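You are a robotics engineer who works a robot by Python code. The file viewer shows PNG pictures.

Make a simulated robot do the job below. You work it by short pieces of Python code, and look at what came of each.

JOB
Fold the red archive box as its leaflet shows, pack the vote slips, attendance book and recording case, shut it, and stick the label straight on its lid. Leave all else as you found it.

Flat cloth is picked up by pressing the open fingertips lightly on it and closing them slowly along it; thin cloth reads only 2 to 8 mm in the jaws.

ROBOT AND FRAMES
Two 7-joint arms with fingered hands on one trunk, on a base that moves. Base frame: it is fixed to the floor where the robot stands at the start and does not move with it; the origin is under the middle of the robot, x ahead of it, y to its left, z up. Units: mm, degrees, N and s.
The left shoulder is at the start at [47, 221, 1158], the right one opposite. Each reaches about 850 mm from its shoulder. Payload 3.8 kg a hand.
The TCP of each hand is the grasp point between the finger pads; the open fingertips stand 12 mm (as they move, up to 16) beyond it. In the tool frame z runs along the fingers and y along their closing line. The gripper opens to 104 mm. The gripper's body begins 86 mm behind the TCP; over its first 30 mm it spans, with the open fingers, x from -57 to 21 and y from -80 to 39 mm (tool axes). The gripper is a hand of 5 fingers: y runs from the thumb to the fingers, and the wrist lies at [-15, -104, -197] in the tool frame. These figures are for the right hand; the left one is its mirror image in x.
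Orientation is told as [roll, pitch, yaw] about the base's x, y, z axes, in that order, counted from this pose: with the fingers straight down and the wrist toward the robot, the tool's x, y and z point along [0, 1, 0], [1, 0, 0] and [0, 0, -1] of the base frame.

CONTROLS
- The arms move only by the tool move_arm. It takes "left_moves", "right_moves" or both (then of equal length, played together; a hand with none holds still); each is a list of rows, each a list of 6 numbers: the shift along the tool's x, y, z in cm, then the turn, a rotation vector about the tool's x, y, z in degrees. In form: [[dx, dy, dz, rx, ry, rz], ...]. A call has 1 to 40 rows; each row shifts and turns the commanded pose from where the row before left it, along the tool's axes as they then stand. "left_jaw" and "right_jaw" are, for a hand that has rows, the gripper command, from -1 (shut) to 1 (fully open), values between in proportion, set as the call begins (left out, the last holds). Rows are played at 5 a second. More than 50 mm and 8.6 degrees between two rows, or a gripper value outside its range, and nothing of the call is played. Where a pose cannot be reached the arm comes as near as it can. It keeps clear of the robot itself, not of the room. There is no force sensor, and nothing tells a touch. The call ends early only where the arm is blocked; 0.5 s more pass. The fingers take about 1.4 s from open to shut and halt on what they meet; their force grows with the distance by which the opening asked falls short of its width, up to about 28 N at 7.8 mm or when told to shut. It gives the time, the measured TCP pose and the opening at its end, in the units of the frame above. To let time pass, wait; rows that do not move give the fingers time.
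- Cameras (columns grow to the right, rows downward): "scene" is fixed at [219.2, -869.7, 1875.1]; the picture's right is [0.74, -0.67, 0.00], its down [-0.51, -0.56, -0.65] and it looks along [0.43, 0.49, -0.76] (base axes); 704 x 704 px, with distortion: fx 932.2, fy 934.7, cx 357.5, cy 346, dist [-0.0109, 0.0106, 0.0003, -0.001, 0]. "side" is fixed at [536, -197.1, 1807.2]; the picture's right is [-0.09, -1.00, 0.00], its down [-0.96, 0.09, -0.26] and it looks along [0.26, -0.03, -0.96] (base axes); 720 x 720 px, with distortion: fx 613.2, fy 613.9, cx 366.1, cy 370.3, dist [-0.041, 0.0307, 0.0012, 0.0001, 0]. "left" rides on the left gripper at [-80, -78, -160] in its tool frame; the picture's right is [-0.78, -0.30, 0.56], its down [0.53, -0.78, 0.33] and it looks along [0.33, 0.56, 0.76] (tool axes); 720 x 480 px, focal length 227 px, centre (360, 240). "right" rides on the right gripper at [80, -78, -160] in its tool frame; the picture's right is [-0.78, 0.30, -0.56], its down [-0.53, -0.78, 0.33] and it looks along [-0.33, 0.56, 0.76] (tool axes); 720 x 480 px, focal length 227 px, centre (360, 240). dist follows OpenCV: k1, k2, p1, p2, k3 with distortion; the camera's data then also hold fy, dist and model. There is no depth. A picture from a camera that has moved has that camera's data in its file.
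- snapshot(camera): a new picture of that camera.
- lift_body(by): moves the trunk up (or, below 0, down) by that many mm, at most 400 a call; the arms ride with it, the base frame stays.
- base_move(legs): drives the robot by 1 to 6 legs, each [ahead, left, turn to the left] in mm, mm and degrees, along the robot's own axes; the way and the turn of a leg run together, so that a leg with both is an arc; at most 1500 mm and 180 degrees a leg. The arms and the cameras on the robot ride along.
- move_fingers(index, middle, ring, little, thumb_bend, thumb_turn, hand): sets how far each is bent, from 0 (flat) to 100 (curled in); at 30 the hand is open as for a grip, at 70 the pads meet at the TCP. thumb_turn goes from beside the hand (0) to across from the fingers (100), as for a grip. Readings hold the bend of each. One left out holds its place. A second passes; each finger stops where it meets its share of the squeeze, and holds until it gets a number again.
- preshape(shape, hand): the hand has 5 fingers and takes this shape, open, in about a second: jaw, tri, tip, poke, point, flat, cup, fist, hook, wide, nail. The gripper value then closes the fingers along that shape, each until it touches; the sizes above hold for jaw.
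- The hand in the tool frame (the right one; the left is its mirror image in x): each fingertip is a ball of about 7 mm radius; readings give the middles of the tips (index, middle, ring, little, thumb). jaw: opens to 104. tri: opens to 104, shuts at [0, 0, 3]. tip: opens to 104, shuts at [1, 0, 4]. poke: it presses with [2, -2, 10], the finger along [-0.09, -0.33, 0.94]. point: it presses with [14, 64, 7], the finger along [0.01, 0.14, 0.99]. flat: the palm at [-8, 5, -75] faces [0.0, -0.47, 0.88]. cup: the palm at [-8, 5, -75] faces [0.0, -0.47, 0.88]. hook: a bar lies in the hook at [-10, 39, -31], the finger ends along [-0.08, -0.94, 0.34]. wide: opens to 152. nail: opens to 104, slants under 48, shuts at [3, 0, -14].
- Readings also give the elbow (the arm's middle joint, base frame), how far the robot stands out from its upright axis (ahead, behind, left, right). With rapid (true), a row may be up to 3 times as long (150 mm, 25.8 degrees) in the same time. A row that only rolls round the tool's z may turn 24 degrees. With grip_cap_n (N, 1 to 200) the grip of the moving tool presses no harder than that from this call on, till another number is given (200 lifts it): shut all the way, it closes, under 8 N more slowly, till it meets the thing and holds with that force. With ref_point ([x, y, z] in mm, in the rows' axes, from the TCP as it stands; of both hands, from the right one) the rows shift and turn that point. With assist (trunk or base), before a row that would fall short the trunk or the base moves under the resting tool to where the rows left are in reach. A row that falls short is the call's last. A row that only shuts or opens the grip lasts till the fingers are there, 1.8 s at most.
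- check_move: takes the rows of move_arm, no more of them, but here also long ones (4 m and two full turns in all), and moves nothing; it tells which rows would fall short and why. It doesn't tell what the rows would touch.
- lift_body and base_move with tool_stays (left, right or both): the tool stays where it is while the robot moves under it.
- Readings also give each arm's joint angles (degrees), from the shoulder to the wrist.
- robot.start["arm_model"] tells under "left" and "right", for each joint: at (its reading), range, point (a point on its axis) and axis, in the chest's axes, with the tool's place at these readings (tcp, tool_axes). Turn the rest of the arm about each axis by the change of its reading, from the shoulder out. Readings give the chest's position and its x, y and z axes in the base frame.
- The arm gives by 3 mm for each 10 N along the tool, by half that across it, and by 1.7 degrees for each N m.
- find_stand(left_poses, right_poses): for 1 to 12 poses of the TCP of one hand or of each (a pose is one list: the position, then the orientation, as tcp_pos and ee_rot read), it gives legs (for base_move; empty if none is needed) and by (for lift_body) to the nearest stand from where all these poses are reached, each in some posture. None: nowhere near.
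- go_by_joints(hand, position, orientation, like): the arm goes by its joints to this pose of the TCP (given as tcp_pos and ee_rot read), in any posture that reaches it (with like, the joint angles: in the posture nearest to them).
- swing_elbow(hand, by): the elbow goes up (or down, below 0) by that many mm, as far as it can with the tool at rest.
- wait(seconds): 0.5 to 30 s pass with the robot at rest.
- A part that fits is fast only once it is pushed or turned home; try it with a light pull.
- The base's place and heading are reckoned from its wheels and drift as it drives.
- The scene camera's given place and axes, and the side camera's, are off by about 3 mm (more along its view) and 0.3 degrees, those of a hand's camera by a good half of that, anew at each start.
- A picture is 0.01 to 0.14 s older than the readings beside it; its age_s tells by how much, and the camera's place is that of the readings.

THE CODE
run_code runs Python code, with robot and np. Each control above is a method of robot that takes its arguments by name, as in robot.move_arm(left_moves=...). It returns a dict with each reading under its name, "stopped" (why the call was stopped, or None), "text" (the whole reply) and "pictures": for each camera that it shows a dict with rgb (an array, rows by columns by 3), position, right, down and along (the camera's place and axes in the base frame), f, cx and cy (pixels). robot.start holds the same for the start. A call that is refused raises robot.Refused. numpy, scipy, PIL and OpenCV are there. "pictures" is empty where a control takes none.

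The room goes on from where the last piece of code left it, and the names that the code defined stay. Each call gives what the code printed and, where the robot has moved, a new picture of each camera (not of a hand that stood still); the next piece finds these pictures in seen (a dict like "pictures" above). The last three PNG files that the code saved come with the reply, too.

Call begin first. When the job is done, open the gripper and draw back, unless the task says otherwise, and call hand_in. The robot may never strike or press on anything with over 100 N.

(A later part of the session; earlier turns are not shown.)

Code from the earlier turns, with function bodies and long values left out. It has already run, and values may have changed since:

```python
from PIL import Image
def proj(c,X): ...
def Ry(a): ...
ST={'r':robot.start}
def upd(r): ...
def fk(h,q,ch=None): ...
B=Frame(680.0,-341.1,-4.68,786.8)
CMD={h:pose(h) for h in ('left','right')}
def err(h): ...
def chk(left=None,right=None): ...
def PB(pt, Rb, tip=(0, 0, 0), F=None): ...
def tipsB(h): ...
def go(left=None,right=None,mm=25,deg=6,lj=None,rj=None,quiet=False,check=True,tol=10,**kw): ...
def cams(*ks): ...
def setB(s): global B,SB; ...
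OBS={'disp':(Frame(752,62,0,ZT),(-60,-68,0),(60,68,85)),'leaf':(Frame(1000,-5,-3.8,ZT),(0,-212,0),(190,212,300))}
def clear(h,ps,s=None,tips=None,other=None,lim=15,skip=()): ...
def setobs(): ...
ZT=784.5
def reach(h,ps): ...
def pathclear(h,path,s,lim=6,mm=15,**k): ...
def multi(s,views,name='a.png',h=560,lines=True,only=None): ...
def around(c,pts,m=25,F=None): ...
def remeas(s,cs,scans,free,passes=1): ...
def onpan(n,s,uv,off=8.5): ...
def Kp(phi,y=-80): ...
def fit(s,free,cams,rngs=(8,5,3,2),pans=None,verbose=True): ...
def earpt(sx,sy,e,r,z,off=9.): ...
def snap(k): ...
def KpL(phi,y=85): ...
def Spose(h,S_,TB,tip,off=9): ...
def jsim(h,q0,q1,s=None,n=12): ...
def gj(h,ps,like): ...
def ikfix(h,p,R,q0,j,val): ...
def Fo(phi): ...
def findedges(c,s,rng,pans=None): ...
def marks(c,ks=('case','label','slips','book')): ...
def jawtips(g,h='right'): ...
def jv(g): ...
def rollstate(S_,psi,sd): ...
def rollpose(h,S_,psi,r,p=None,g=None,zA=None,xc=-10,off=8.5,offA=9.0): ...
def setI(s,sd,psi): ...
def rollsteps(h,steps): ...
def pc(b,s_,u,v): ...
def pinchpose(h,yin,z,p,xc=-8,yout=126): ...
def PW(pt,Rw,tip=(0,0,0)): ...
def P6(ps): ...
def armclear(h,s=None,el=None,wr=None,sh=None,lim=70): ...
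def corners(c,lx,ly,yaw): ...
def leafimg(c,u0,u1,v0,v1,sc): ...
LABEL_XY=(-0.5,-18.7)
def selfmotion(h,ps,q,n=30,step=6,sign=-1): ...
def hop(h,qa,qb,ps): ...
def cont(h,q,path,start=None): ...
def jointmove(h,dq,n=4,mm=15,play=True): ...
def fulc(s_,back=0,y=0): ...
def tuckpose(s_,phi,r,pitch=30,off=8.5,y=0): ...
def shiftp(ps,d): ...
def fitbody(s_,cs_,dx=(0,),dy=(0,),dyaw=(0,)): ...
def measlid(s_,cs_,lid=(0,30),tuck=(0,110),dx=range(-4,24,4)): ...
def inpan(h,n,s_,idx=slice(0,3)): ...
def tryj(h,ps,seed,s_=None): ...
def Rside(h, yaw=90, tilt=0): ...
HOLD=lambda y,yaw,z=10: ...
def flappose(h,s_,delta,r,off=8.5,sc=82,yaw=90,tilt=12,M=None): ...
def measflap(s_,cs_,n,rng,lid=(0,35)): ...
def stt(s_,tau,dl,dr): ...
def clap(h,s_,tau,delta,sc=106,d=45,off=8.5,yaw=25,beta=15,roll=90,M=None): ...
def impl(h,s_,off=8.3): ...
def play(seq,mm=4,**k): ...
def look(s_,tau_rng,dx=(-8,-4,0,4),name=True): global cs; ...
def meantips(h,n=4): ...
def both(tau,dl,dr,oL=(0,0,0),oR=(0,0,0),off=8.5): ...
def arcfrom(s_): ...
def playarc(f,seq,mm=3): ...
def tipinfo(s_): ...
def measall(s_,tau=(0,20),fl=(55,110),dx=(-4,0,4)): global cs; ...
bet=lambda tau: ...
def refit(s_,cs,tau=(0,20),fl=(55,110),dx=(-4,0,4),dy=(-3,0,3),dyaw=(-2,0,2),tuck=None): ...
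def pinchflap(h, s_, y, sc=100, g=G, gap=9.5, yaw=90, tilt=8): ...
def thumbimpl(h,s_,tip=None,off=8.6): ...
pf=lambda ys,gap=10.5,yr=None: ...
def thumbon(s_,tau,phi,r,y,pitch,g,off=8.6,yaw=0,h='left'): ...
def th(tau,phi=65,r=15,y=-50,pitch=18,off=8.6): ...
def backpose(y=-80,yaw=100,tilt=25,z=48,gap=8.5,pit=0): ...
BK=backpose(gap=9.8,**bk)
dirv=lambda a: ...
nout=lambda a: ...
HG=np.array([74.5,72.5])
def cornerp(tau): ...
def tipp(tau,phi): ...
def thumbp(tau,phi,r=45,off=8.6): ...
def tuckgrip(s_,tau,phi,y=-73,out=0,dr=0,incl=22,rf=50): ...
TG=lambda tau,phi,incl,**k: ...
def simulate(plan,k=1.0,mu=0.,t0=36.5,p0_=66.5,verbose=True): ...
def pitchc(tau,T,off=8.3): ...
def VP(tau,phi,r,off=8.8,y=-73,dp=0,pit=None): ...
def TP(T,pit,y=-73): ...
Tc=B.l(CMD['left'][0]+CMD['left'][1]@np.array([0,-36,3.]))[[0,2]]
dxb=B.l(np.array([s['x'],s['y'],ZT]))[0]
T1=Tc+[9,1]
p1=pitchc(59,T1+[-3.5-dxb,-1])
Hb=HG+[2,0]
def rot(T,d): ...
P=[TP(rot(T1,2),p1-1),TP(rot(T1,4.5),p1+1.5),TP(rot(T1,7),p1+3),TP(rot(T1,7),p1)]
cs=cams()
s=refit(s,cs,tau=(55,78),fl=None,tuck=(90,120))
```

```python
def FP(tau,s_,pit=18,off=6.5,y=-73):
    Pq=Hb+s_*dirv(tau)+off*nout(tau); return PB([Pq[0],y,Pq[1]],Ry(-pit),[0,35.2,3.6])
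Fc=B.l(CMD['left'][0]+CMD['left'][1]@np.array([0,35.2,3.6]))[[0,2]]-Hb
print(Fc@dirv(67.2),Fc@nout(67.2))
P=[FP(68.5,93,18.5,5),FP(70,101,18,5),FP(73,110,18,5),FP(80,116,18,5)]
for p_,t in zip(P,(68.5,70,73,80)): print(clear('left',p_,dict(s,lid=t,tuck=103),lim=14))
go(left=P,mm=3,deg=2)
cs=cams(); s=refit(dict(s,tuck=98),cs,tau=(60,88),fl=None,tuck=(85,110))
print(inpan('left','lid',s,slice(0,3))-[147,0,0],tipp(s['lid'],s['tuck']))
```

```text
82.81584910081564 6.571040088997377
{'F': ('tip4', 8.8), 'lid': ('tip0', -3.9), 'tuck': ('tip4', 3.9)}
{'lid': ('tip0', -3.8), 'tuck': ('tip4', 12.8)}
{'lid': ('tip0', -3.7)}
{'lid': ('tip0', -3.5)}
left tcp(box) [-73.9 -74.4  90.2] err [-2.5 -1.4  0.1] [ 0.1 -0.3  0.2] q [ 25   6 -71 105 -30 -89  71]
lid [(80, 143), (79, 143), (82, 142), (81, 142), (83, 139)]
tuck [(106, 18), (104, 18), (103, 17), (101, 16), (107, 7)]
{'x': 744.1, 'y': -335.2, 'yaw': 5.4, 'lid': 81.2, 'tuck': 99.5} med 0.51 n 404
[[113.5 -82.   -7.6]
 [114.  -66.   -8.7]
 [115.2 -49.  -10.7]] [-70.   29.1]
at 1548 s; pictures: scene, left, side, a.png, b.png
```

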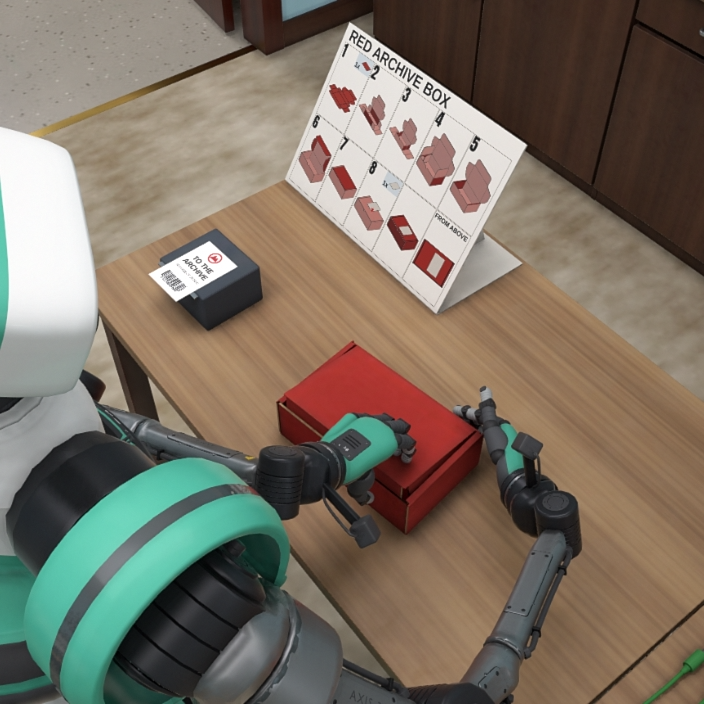

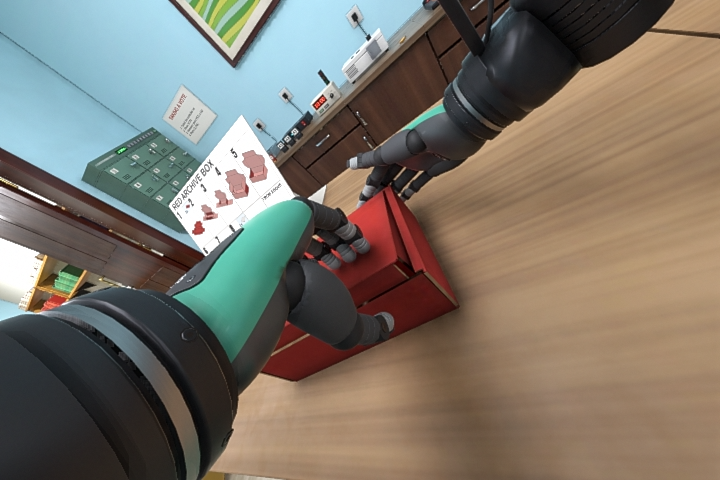

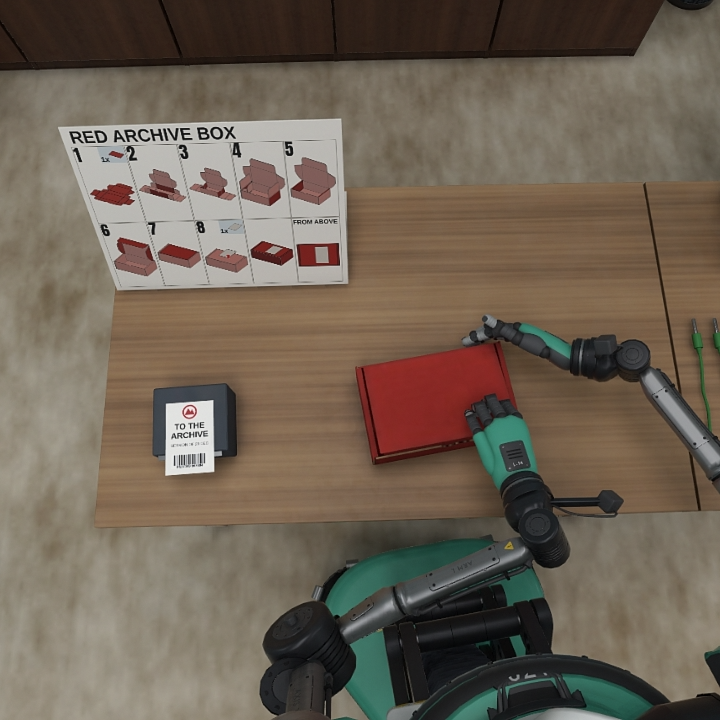

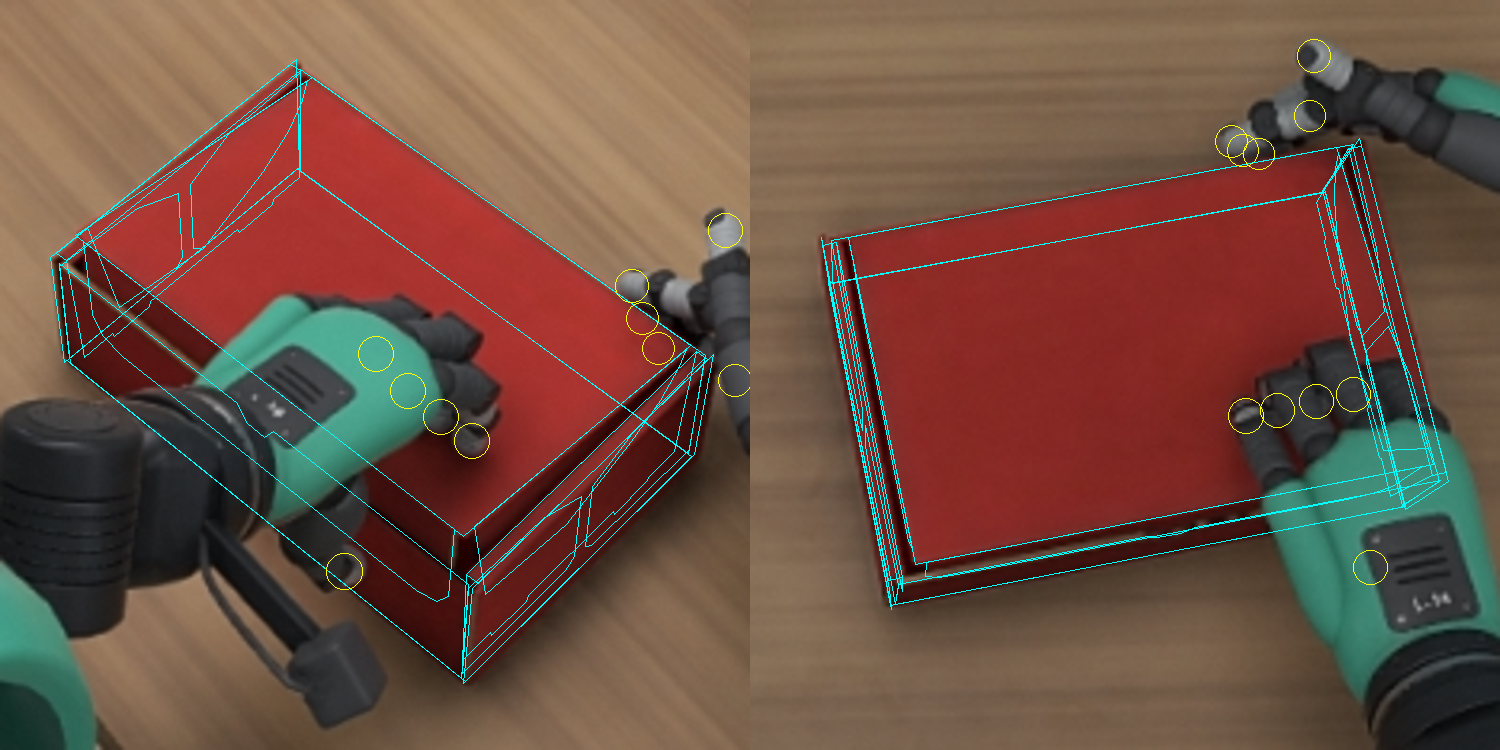

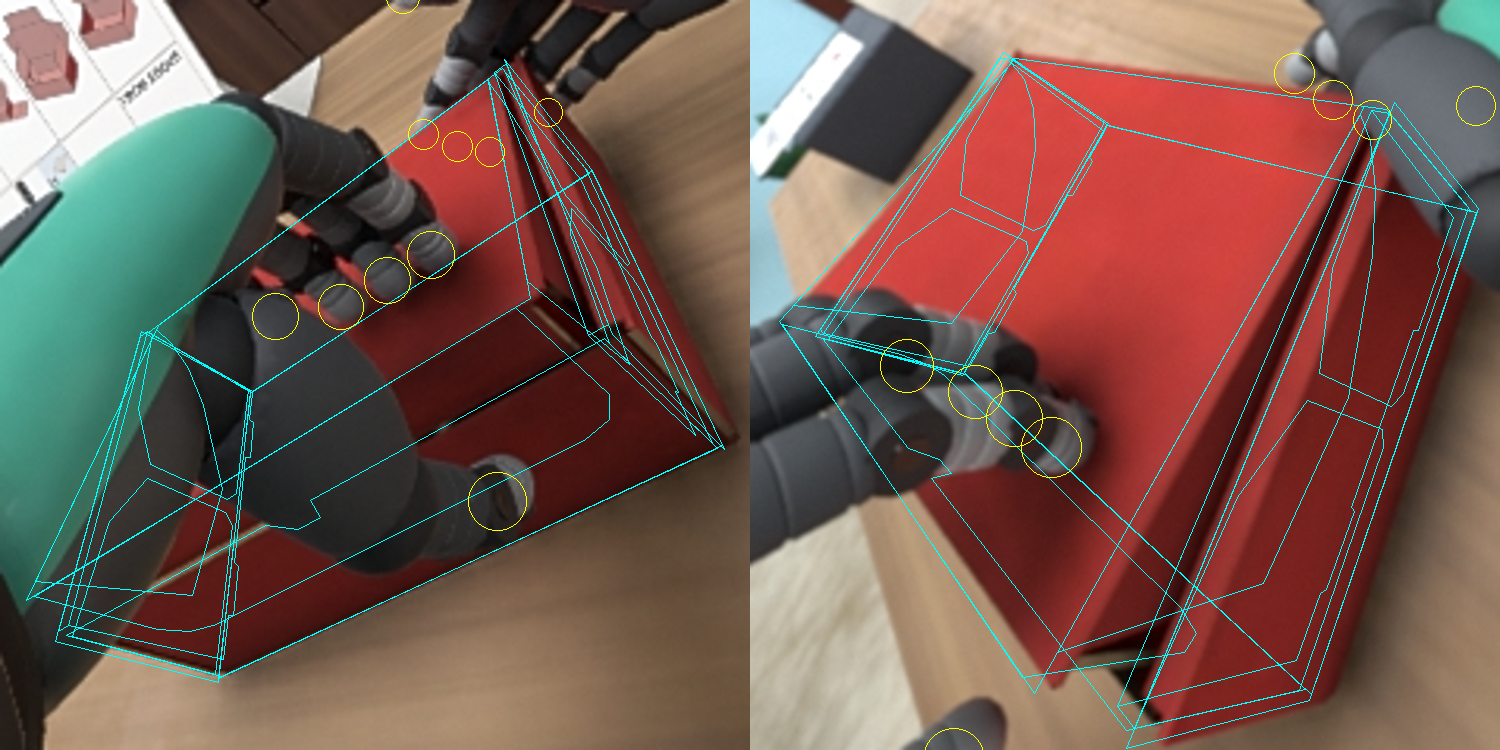

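```python
Hb=HG+[B.l(np.array([s['x'],s['y'],ZT]))[0]-1.5,0]; print(Hb)
go(left=[FP(85,114,18,5.5),FP(90,114,18,5.5)],mm=2.5,deg=2)
cs=cams(); s=refit(dict(s,tuck=90),cs,tau=(80,95),fl=None,tuck=(89,92))
print(inpan('left','lid',s,slice(0,3))-[147,0,0],tipsB('left'))
```

```text
[71.1 72.5]
left tcp(box) [-80.9 -74.1  69.2] err [-3.4 -1.1 -1.3] [ 0.2 -0.3  0.1] q [ 23   7 -72 103 -32 -87  73]
lid [(90, 148), (89, 147), (91, 147), (88, 147), (87, 147)]
tuck [(90, 2), (89, -1)]
{'x': 744.0, 'y': -336.0, 'yaw': 5.7, 'lid': 91.2, 'tuck': 102.5} med 0.57 n 443
[[118.3 -80.8  -6.3]
 [119.5 -63.6  -6.8]
 [119.1 -47.8  -9.7]] [[ -46.4  -80.3   76.4]
 [ -47.5  -63.    76.9]
 [ -47.2  -47.2   79.8]
 [ -48.9  -31.6   92.1]
 [-114.6  -74.    55. ]]
at 1550 s; pictures: scene, left, side, a.png, b.png
```

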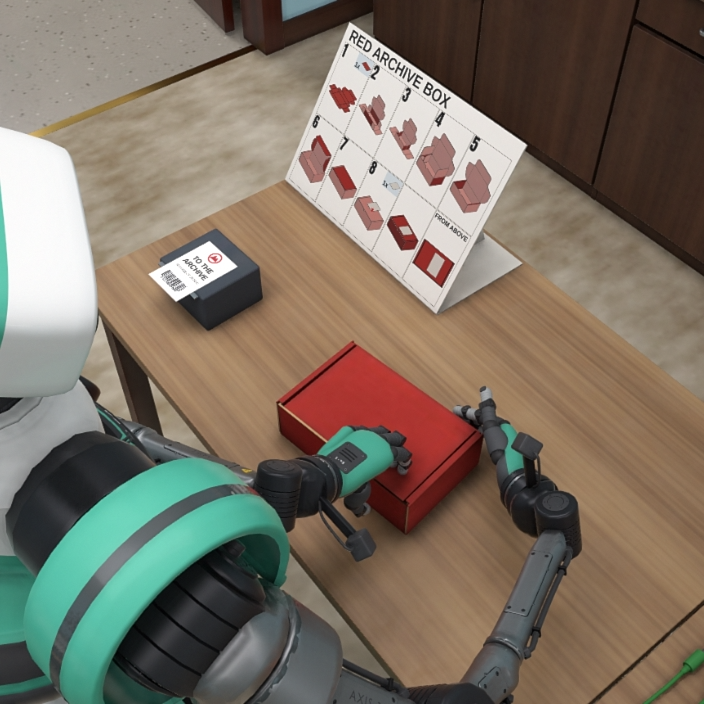

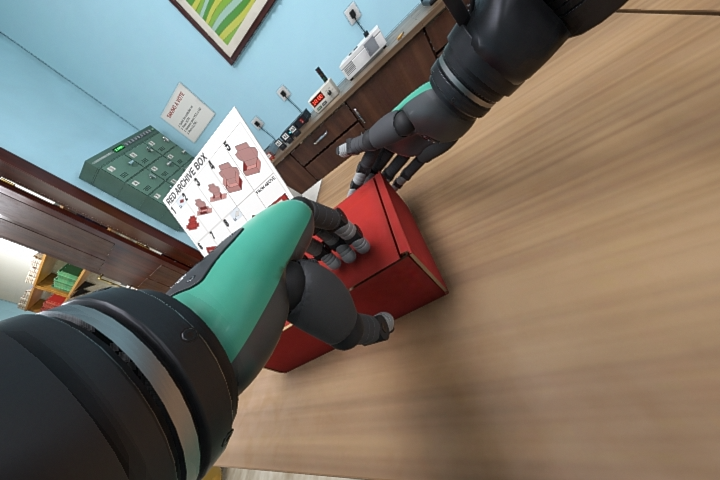

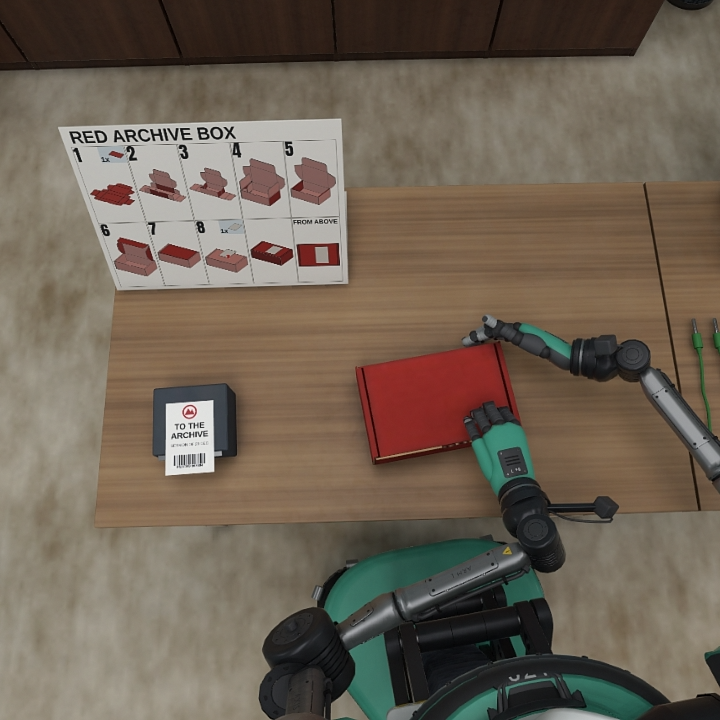

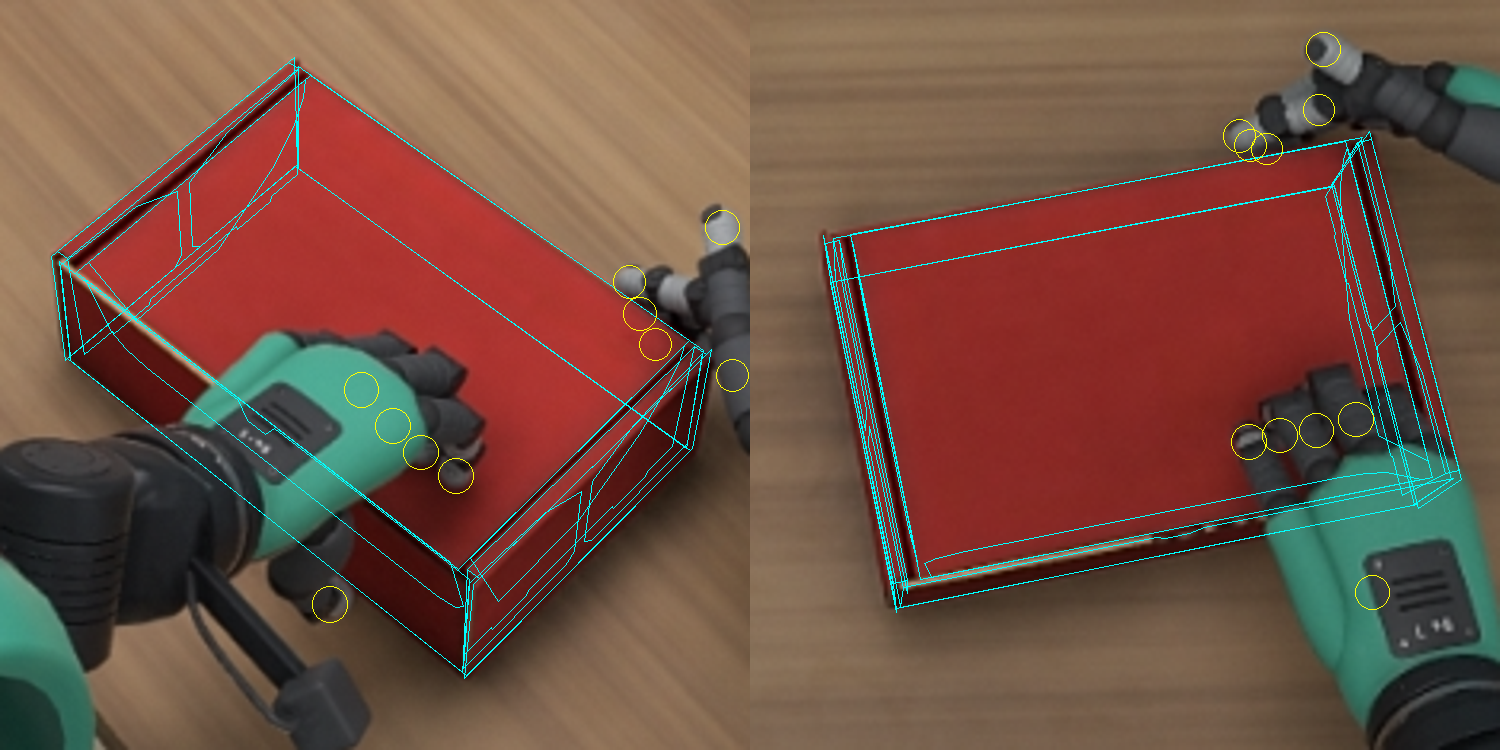

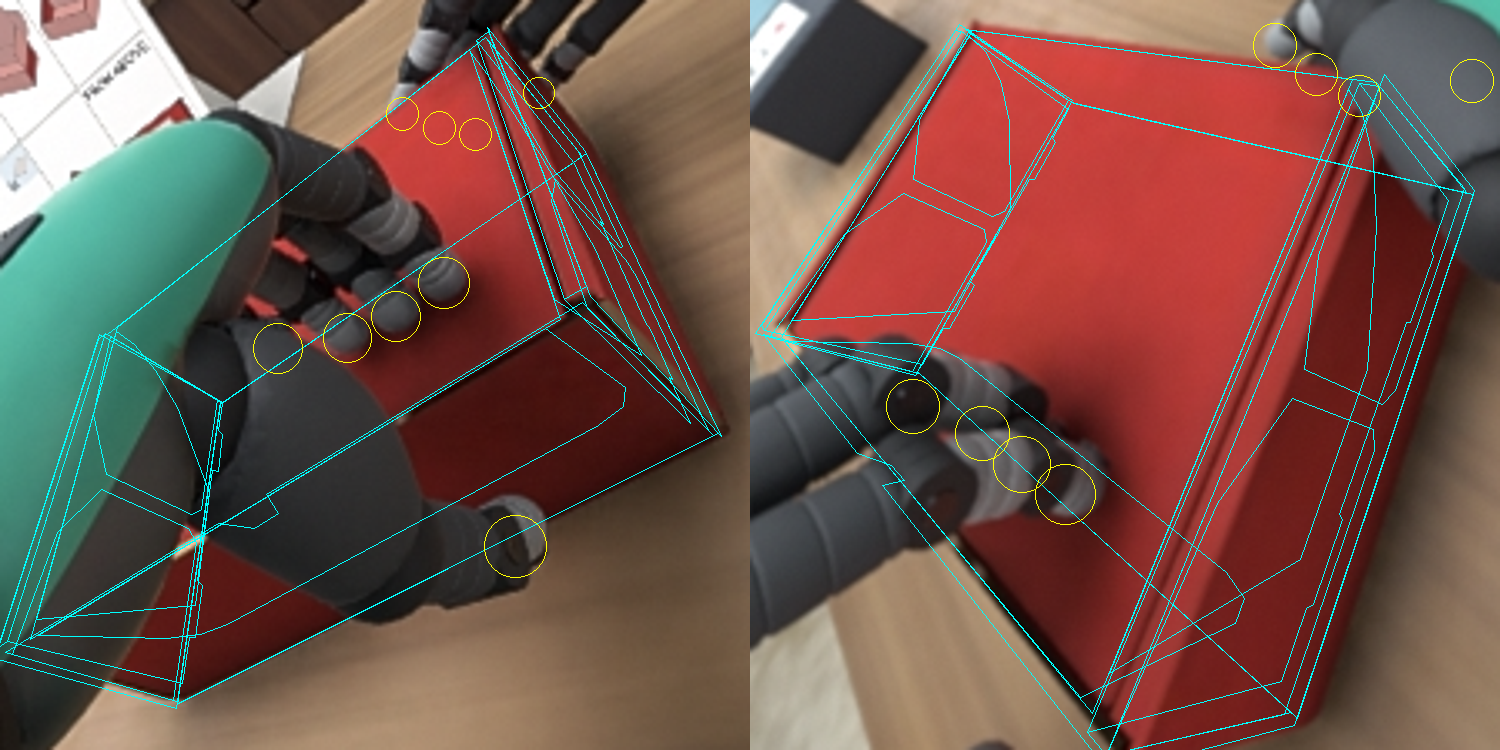

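```python
go(left=shiftp(CMD['left'],[0,0,-1.2]),mm=2)
upd(robot.wait(seconds=30)); upd(robot.wait(seconds=30))
go(right=[shiftp(BK,[10,0,0]),shiftp(BK,[14,-70,10]),shiftp(BK,[-10,-130,10])],mm=12)
upd(robot.wait(seconds=20))
c0=snap('right')
go(left=[shiftp(CMD['left'],[0,0,12])],mm=1.5); go(left=[shiftp(CMD['left'],[-15,10,50])],mm=10)
upd(robot.wait(seconds=3))
cs=cams(); s=refit(dict(s,tuck=90),cs,tau=(70,95),fl=None,tuck=(89,92)); s['tuck']=90
o=Image.new('RGB',(1440,960)); 
for i,c in enumerate((c0,cs[3])): o.paste(Image.fromarray(c['rgb']).crop((100,120,460,360)).resize((720,480),Image.BICUBIC),(720*i,0))
o.crop((0,0,1440,480)).save('c.png')
```

```text
left tcp(box) [-79.3 -73.2  69.6] err [-1.8 -0.2  0.3] [ 0.1 -0.3  0.2] q [ 23   7 -72 103 -32 -87  73]
right tcp(box) [  23.8 -214.3   76.4] err [ 0.1  0.9 -0.3] [ 0.  -0.  -0.1] q [ 26  43 -28  63 121 -64 -14]
left tcp(box) [-79.2 -74.3  80.7] err [-1.7 -1.3 -0.6] [ 0.1 -0.2  0.2] q [ 24   6 -72 105 -32 -89  72]
left tcp(box) [-92.8 -61.2 131.7] err [-0.3  1.8  0.4] [ 0.1 -0.3  0.2] q [ 24   7 -71 114 -31 -96  66]
lid [(89, 151), (88, 150), (91, 150), (90, 150), (87, 150)]
tuck [(89, -6), (90, -19)]
{'x': 744.5, 'y': -335.9, 'yaw': 5.6, 'lid': 92.1, 'tuck': 85.5} med 0.57 n 473
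at 1640 s; pictures: scene, right, left, side, a.png, b.png, c.png
```

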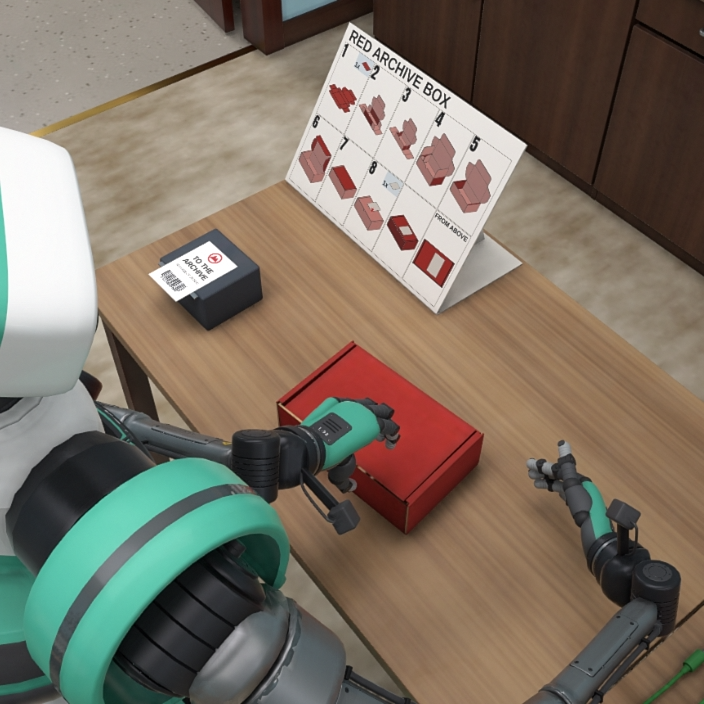

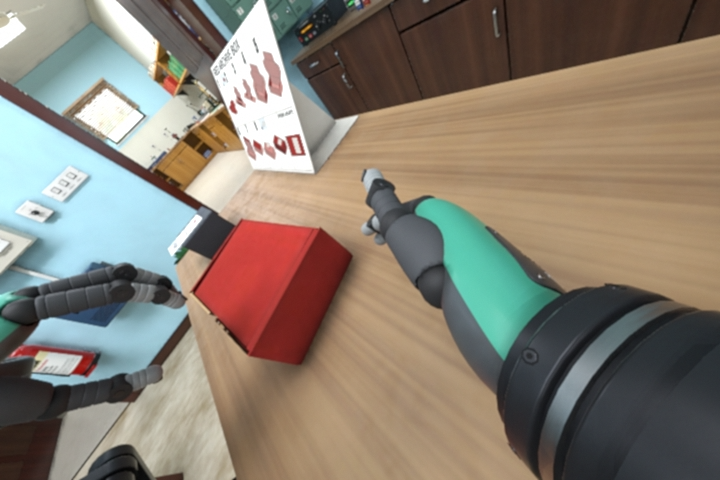

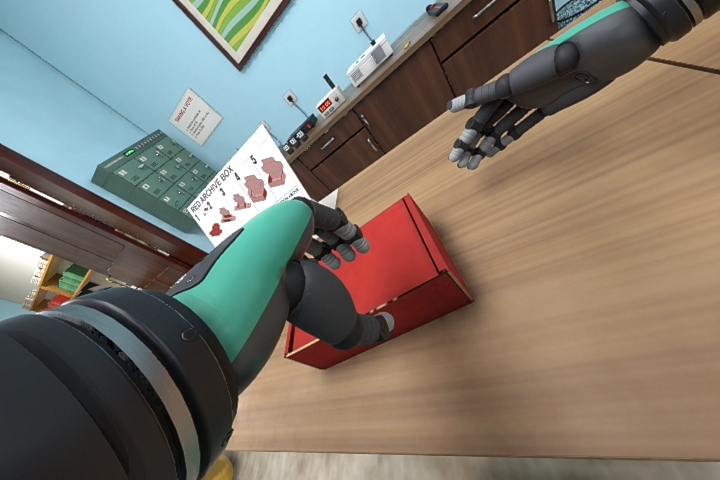

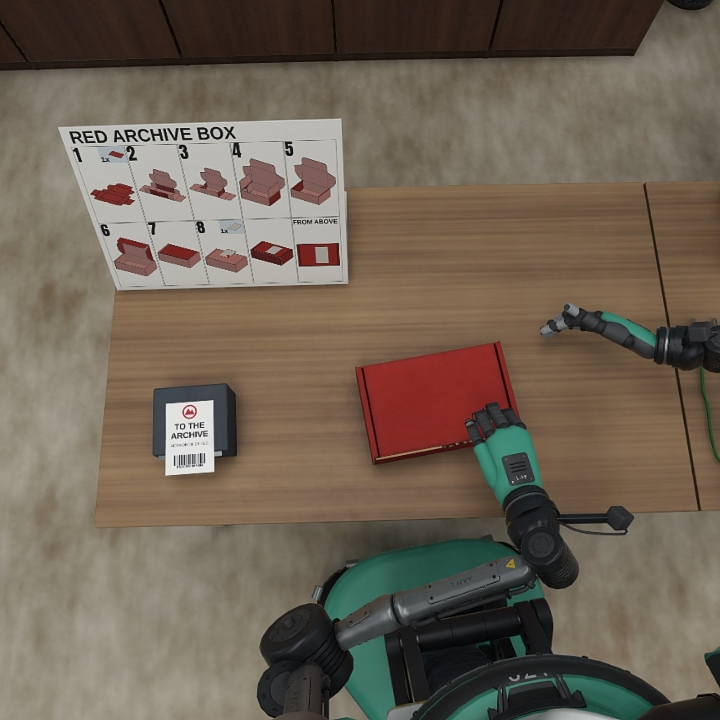

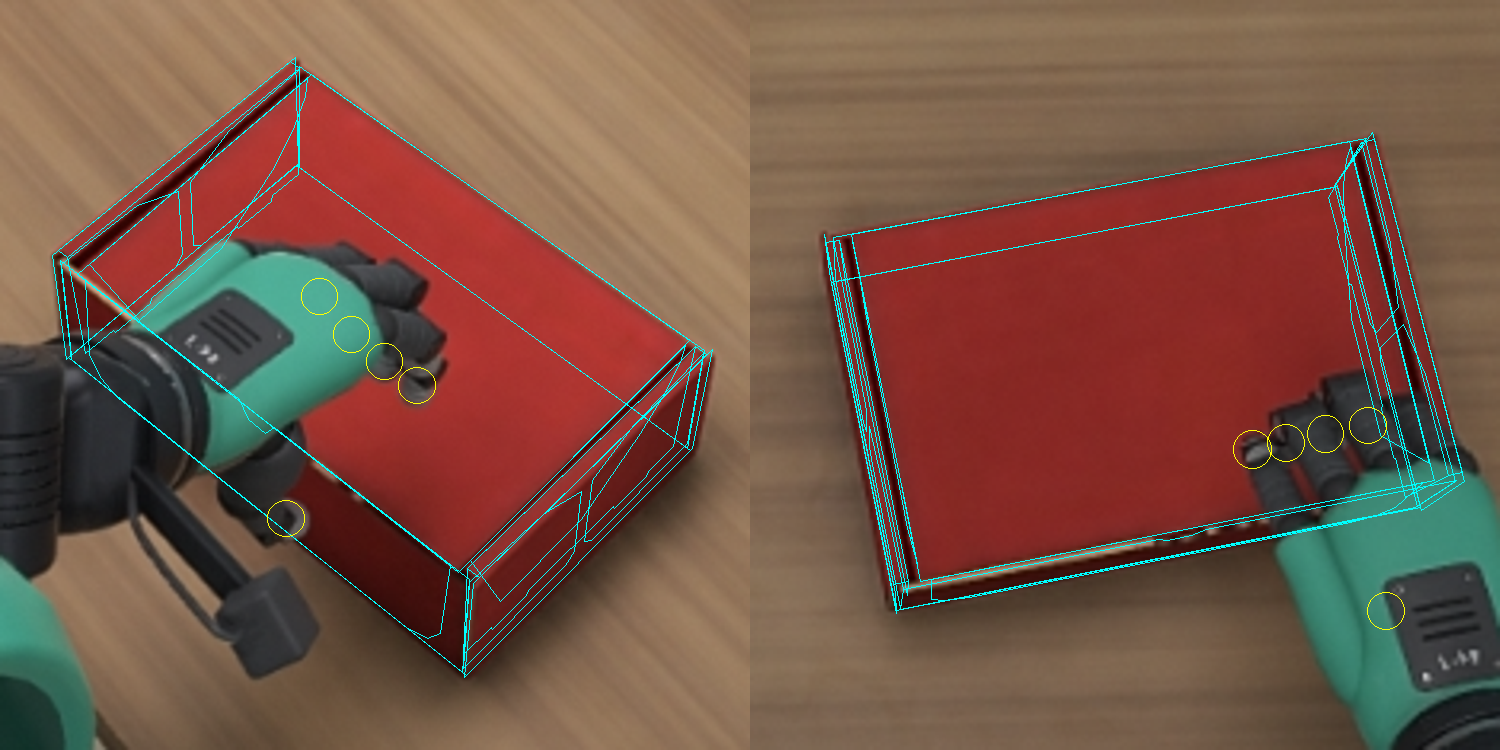

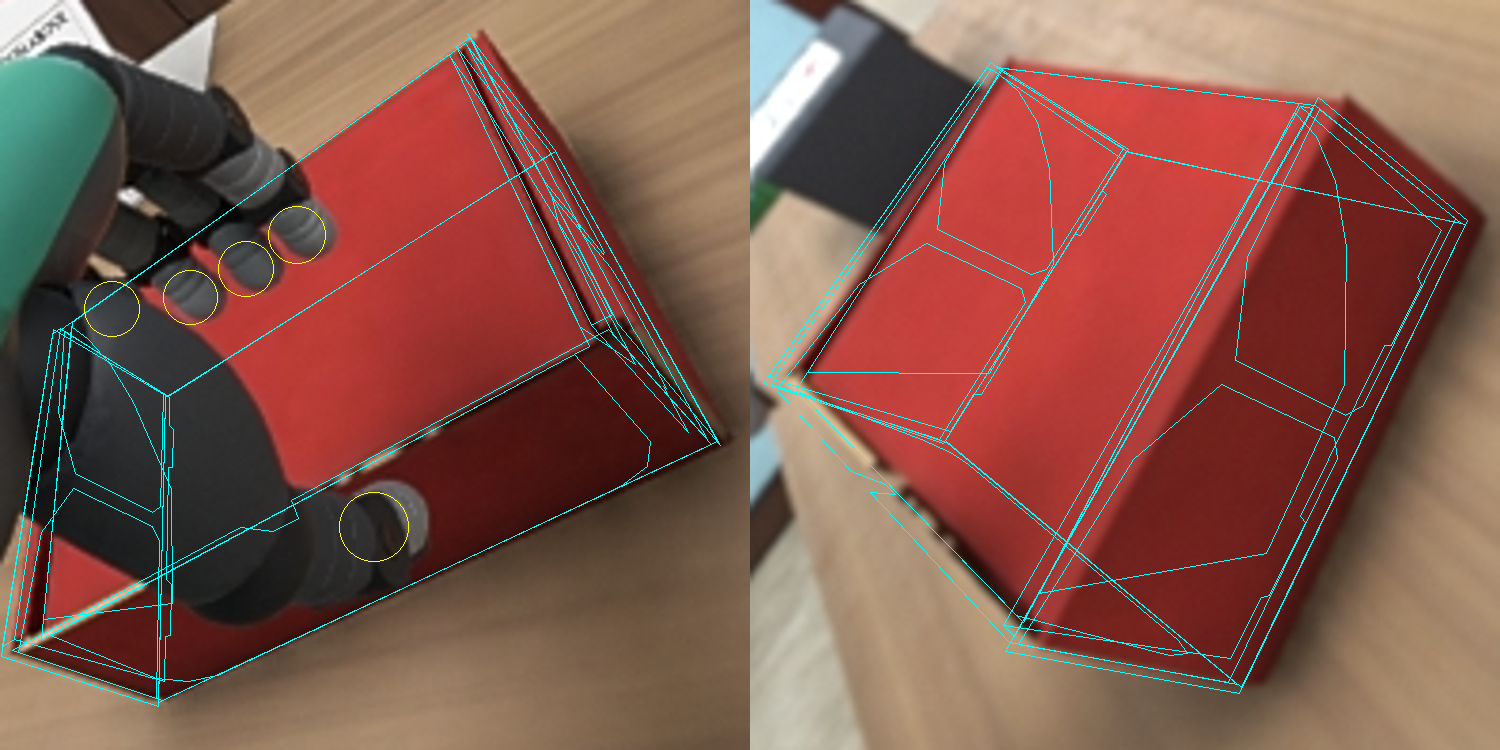

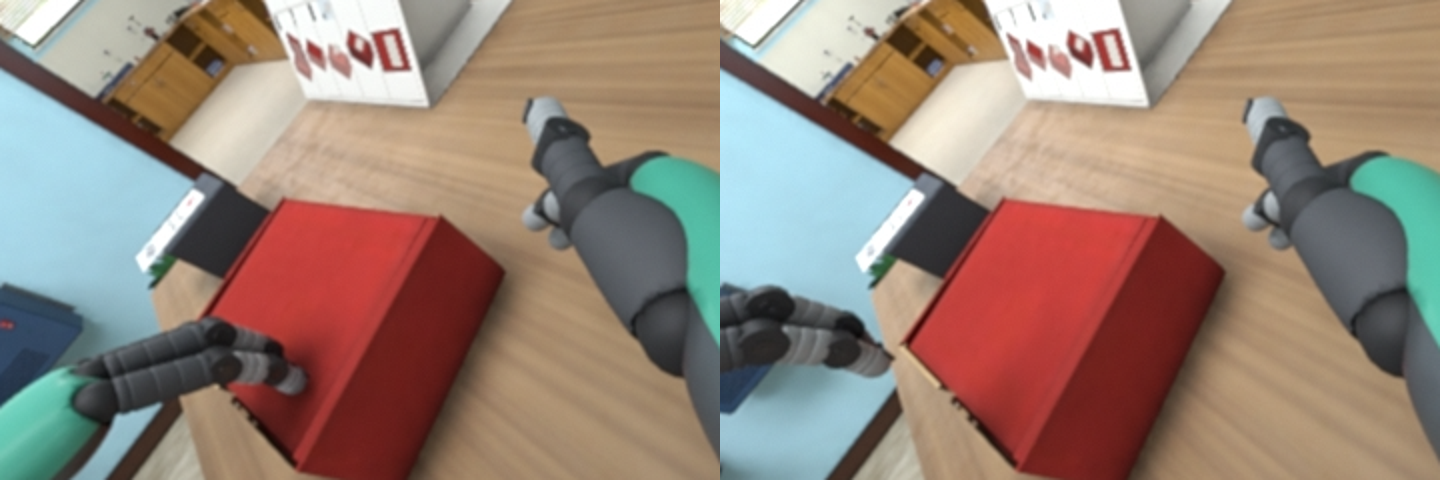

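```python
s['lid']=91.; setB(s)
print({k:(v[0].w([0,0,0]),v[1],v[2]) for k,v in OBS.items()}, LABEL_XY)
v0=PB([-90,60,190],Ry(-25))
v1=PW([690,40,1010],Ry(-35))
pathclear('left',[v0,v1],SB,lim=60)
print(cont('left',ST['r']['left_joint angles'],[v0,v1]))
v2=PW([615,59,900],Ry(-68))
print(cont('left',ST['r']['left_joint angles'],[v0,v1,v2]),reach('left',v2),reach('left',v1))
chk(left=[v0,v1,v2])
```

```text
{'disp': (array([749.3,  59.3, 784.5]), (np.float64(-53.28686915586764), np.float64(-57.967658437337555), 0), (np.float64(53.28686915586764), np.float64(57.967658437337555), np.float64(70.07461565658389))), 'leaf': (array([1025. ,   -5. ,  784.5]), (0, -212, 40), (190, 212, 300)), 'label': (array([719.9,  59.6, 784.5]), (np.float64(-56.3362672690394), np.float64(-37.51671659194879), np.float64(72.4528117540442)), (np.float64(56.3362672690394), np.float64(37.51671659194879), np.float64(73.4528117540442))), 'leaf0': (array([1000. ,   -5. ,  784.5]), (0, -212, 0), (190, 212, 8))} (-0.5, -18.7)
path {} reach 227 377
(array([ 29.6, 110. , -62.2, 134.1, -40.1, -31.5, 132.6]), np.float64(0.03455581501710899))
(array([ 16.6,  83.1, -85.5, 104.7, -93.3, -85.6, 159.7]), np.float64(0.01773622277315048)) 426.1403392407662 298.5466672871178
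left hand would fall short: row 2, 3 (row 2: joint 4 at its end (1 is at the shoulder); short by 290.0 mm and 10.0 degrees; another posture of the arm reaches the last pose; with assist the robot looks for a place from which the rows are in reach)
left fingertips at the last pose, as now bent (base frame): [[630.0, 53.0, 931.0], [630.0, 70.0, 931.0], [627.0, 86.0, 932.0], [616.0, 101.0, 940.0], [603.0, 59.0, 865.0]]
at 1640 s; pictures: scene, side
```

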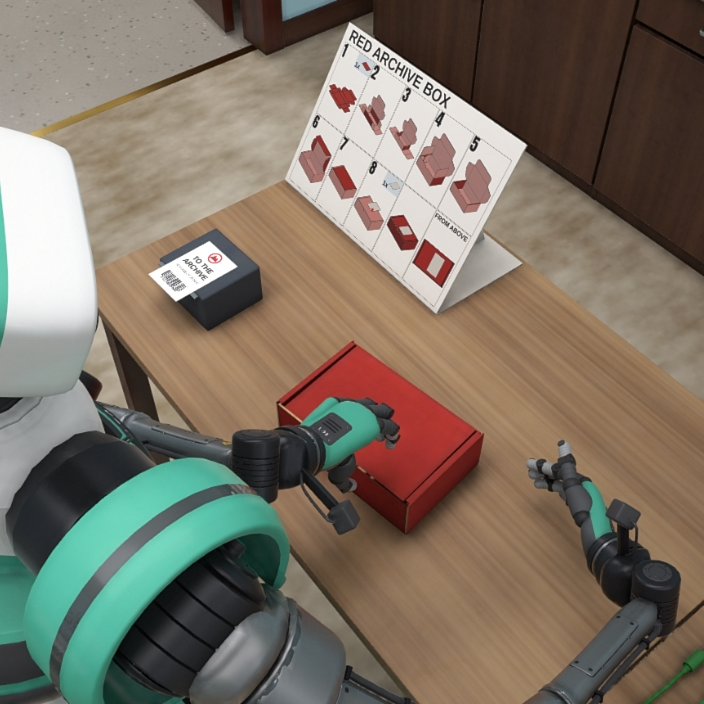

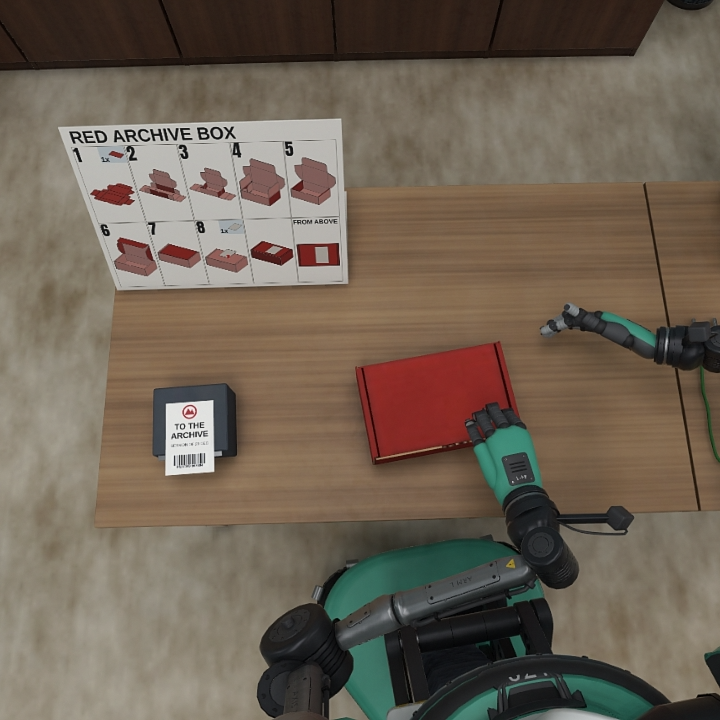

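```python
u0=PW([635,-400,930],Ry(-58)); u1=PW([635,-130,915],Ry(-66)); v2=PW([625,59,900],Ry(-68))
pathclear('left',[u0,u1,v2],SB,lim=60)
q0=ST['r']['left_joint angles']
for path_ in ([u0],[u0,u1],[u0,u1,v2],[u0,u1,v2,PW([680,59,857],Ry(-75))]):
    q,e=cont('left',q0,path_); print(np.round(q),round(e,1),np.round(fk('left',q)[2][3]))
chk(left=[u0,u1,v2])
```

```text
path {'F': ('tip4', 39.4), 'lid': ('tip4', 44.1), 'tuck': ('tip4', 44.9), 'eFL': ('tip4', 41.0), 'SL': ('tip4', 37.5), 'rL': ('tip4', 40.3), 'IL': ('tip4', 40.5), 'dL': ('tip4', 49.6), 'label': ('tip4', 40.8)} reach 353 429
[ 26.  18. -94. 109. -73. -90.  90.] 0.0 [399. -57. 975.]
[ 30.  66. -98. 121. -85. -85. 126.] 0.0 [ 336.  130. 1105.]
[ 30.  82. -99. 104. -92. -86. 160.] 0.0 [ 298.  160. 1177.]
[ 31.  66. -97.  82. -91. -90. 165.] 0.0 [ 340.  131. 1107.]
every row is in reach
left fingertips at the last pose, as now bent (base frame): [[640.0, 53.0, 931.0], [640.0, 70.0, 931.0], [637.0, 86.0, 932.0], [626.0, 101.0, 940.0], [613.0, 59.0, 865.0]]
at 1640 s; pictures: scene, side
```

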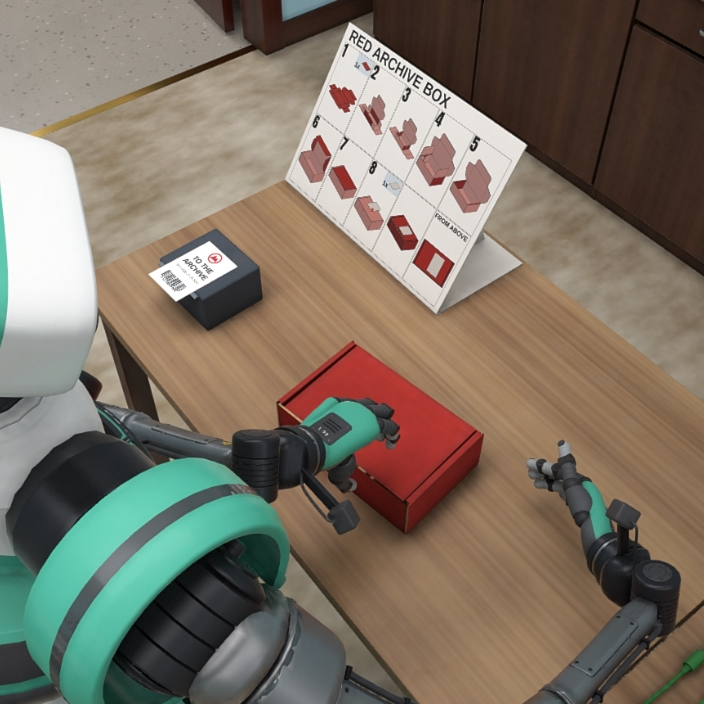

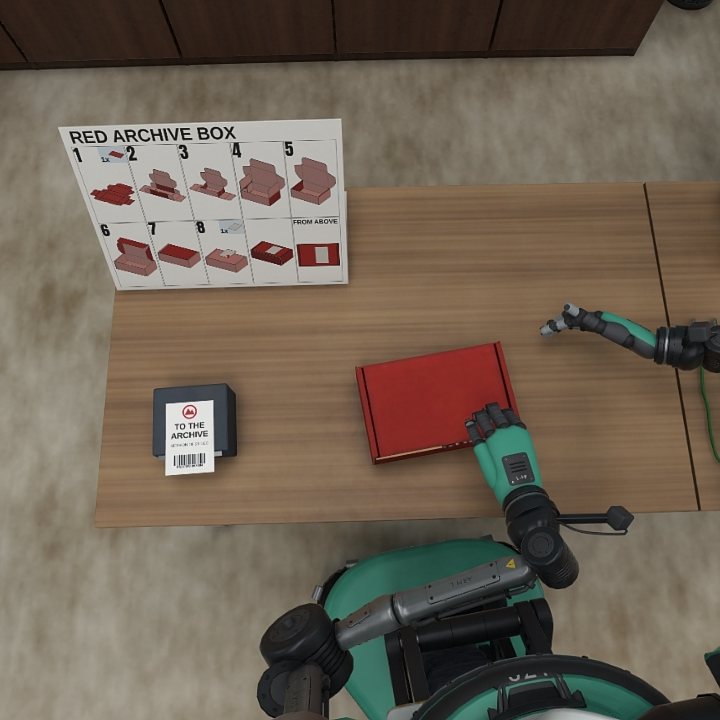

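```python
go(left=[u0,u1,v2],mm=20,deg=5)
print(armclear('left'),clear('left',CMD['left'],SB,lim=80))
cs=cams()
c=cs[2]
LP=np.array([[720+a,59.5+b,858] for a in (-57,57) for b in (-38,38)]+[[749+a,59+b,784.5] for a in (-54,54) for b in (-58,58)])
def cropw(c,X,m=20,h=750):
    u=proj(c,X); x0,y0=np.maximum(0,u.min(0)-m); x1,y1=np.minimum(c['rgb'].shape[1::-1],u.max(0)+m)
    im=Image.fromarray(c['rgb']).crop((int(x0),int(y0),int(x1),int(y1))); k=h/im.height; return im.resize((int(im.width*k),h),Image.BICUBIC)
def strip(ims,name):
    o=Image.new('RGB',(sum(i.width for i in ims),max(i.height for i in ims))); x=0
    for i in ims: o.paste(i,(x,0)); x+=i.width
    o.save(name)
strip([cropw(cs[2],LP,15,650),cropw(cs[0],LP,15,650)],'a.png')
```

```text
left tcp(box) [-82.  404.6 114.8] err [-1.7 -0.1 -0.7] [0.1 0.2 0.2] q [ 26  83 -94 104 -92 -85 160]
(array([ 294.,  159., 1179.]), {}) {'table': ('f4', 70.8), 'disp': ('tip4', 75.1), 'label': ('tip4', 42.5)}
at 1647 s; pictures: scene, left, side, a.png
```

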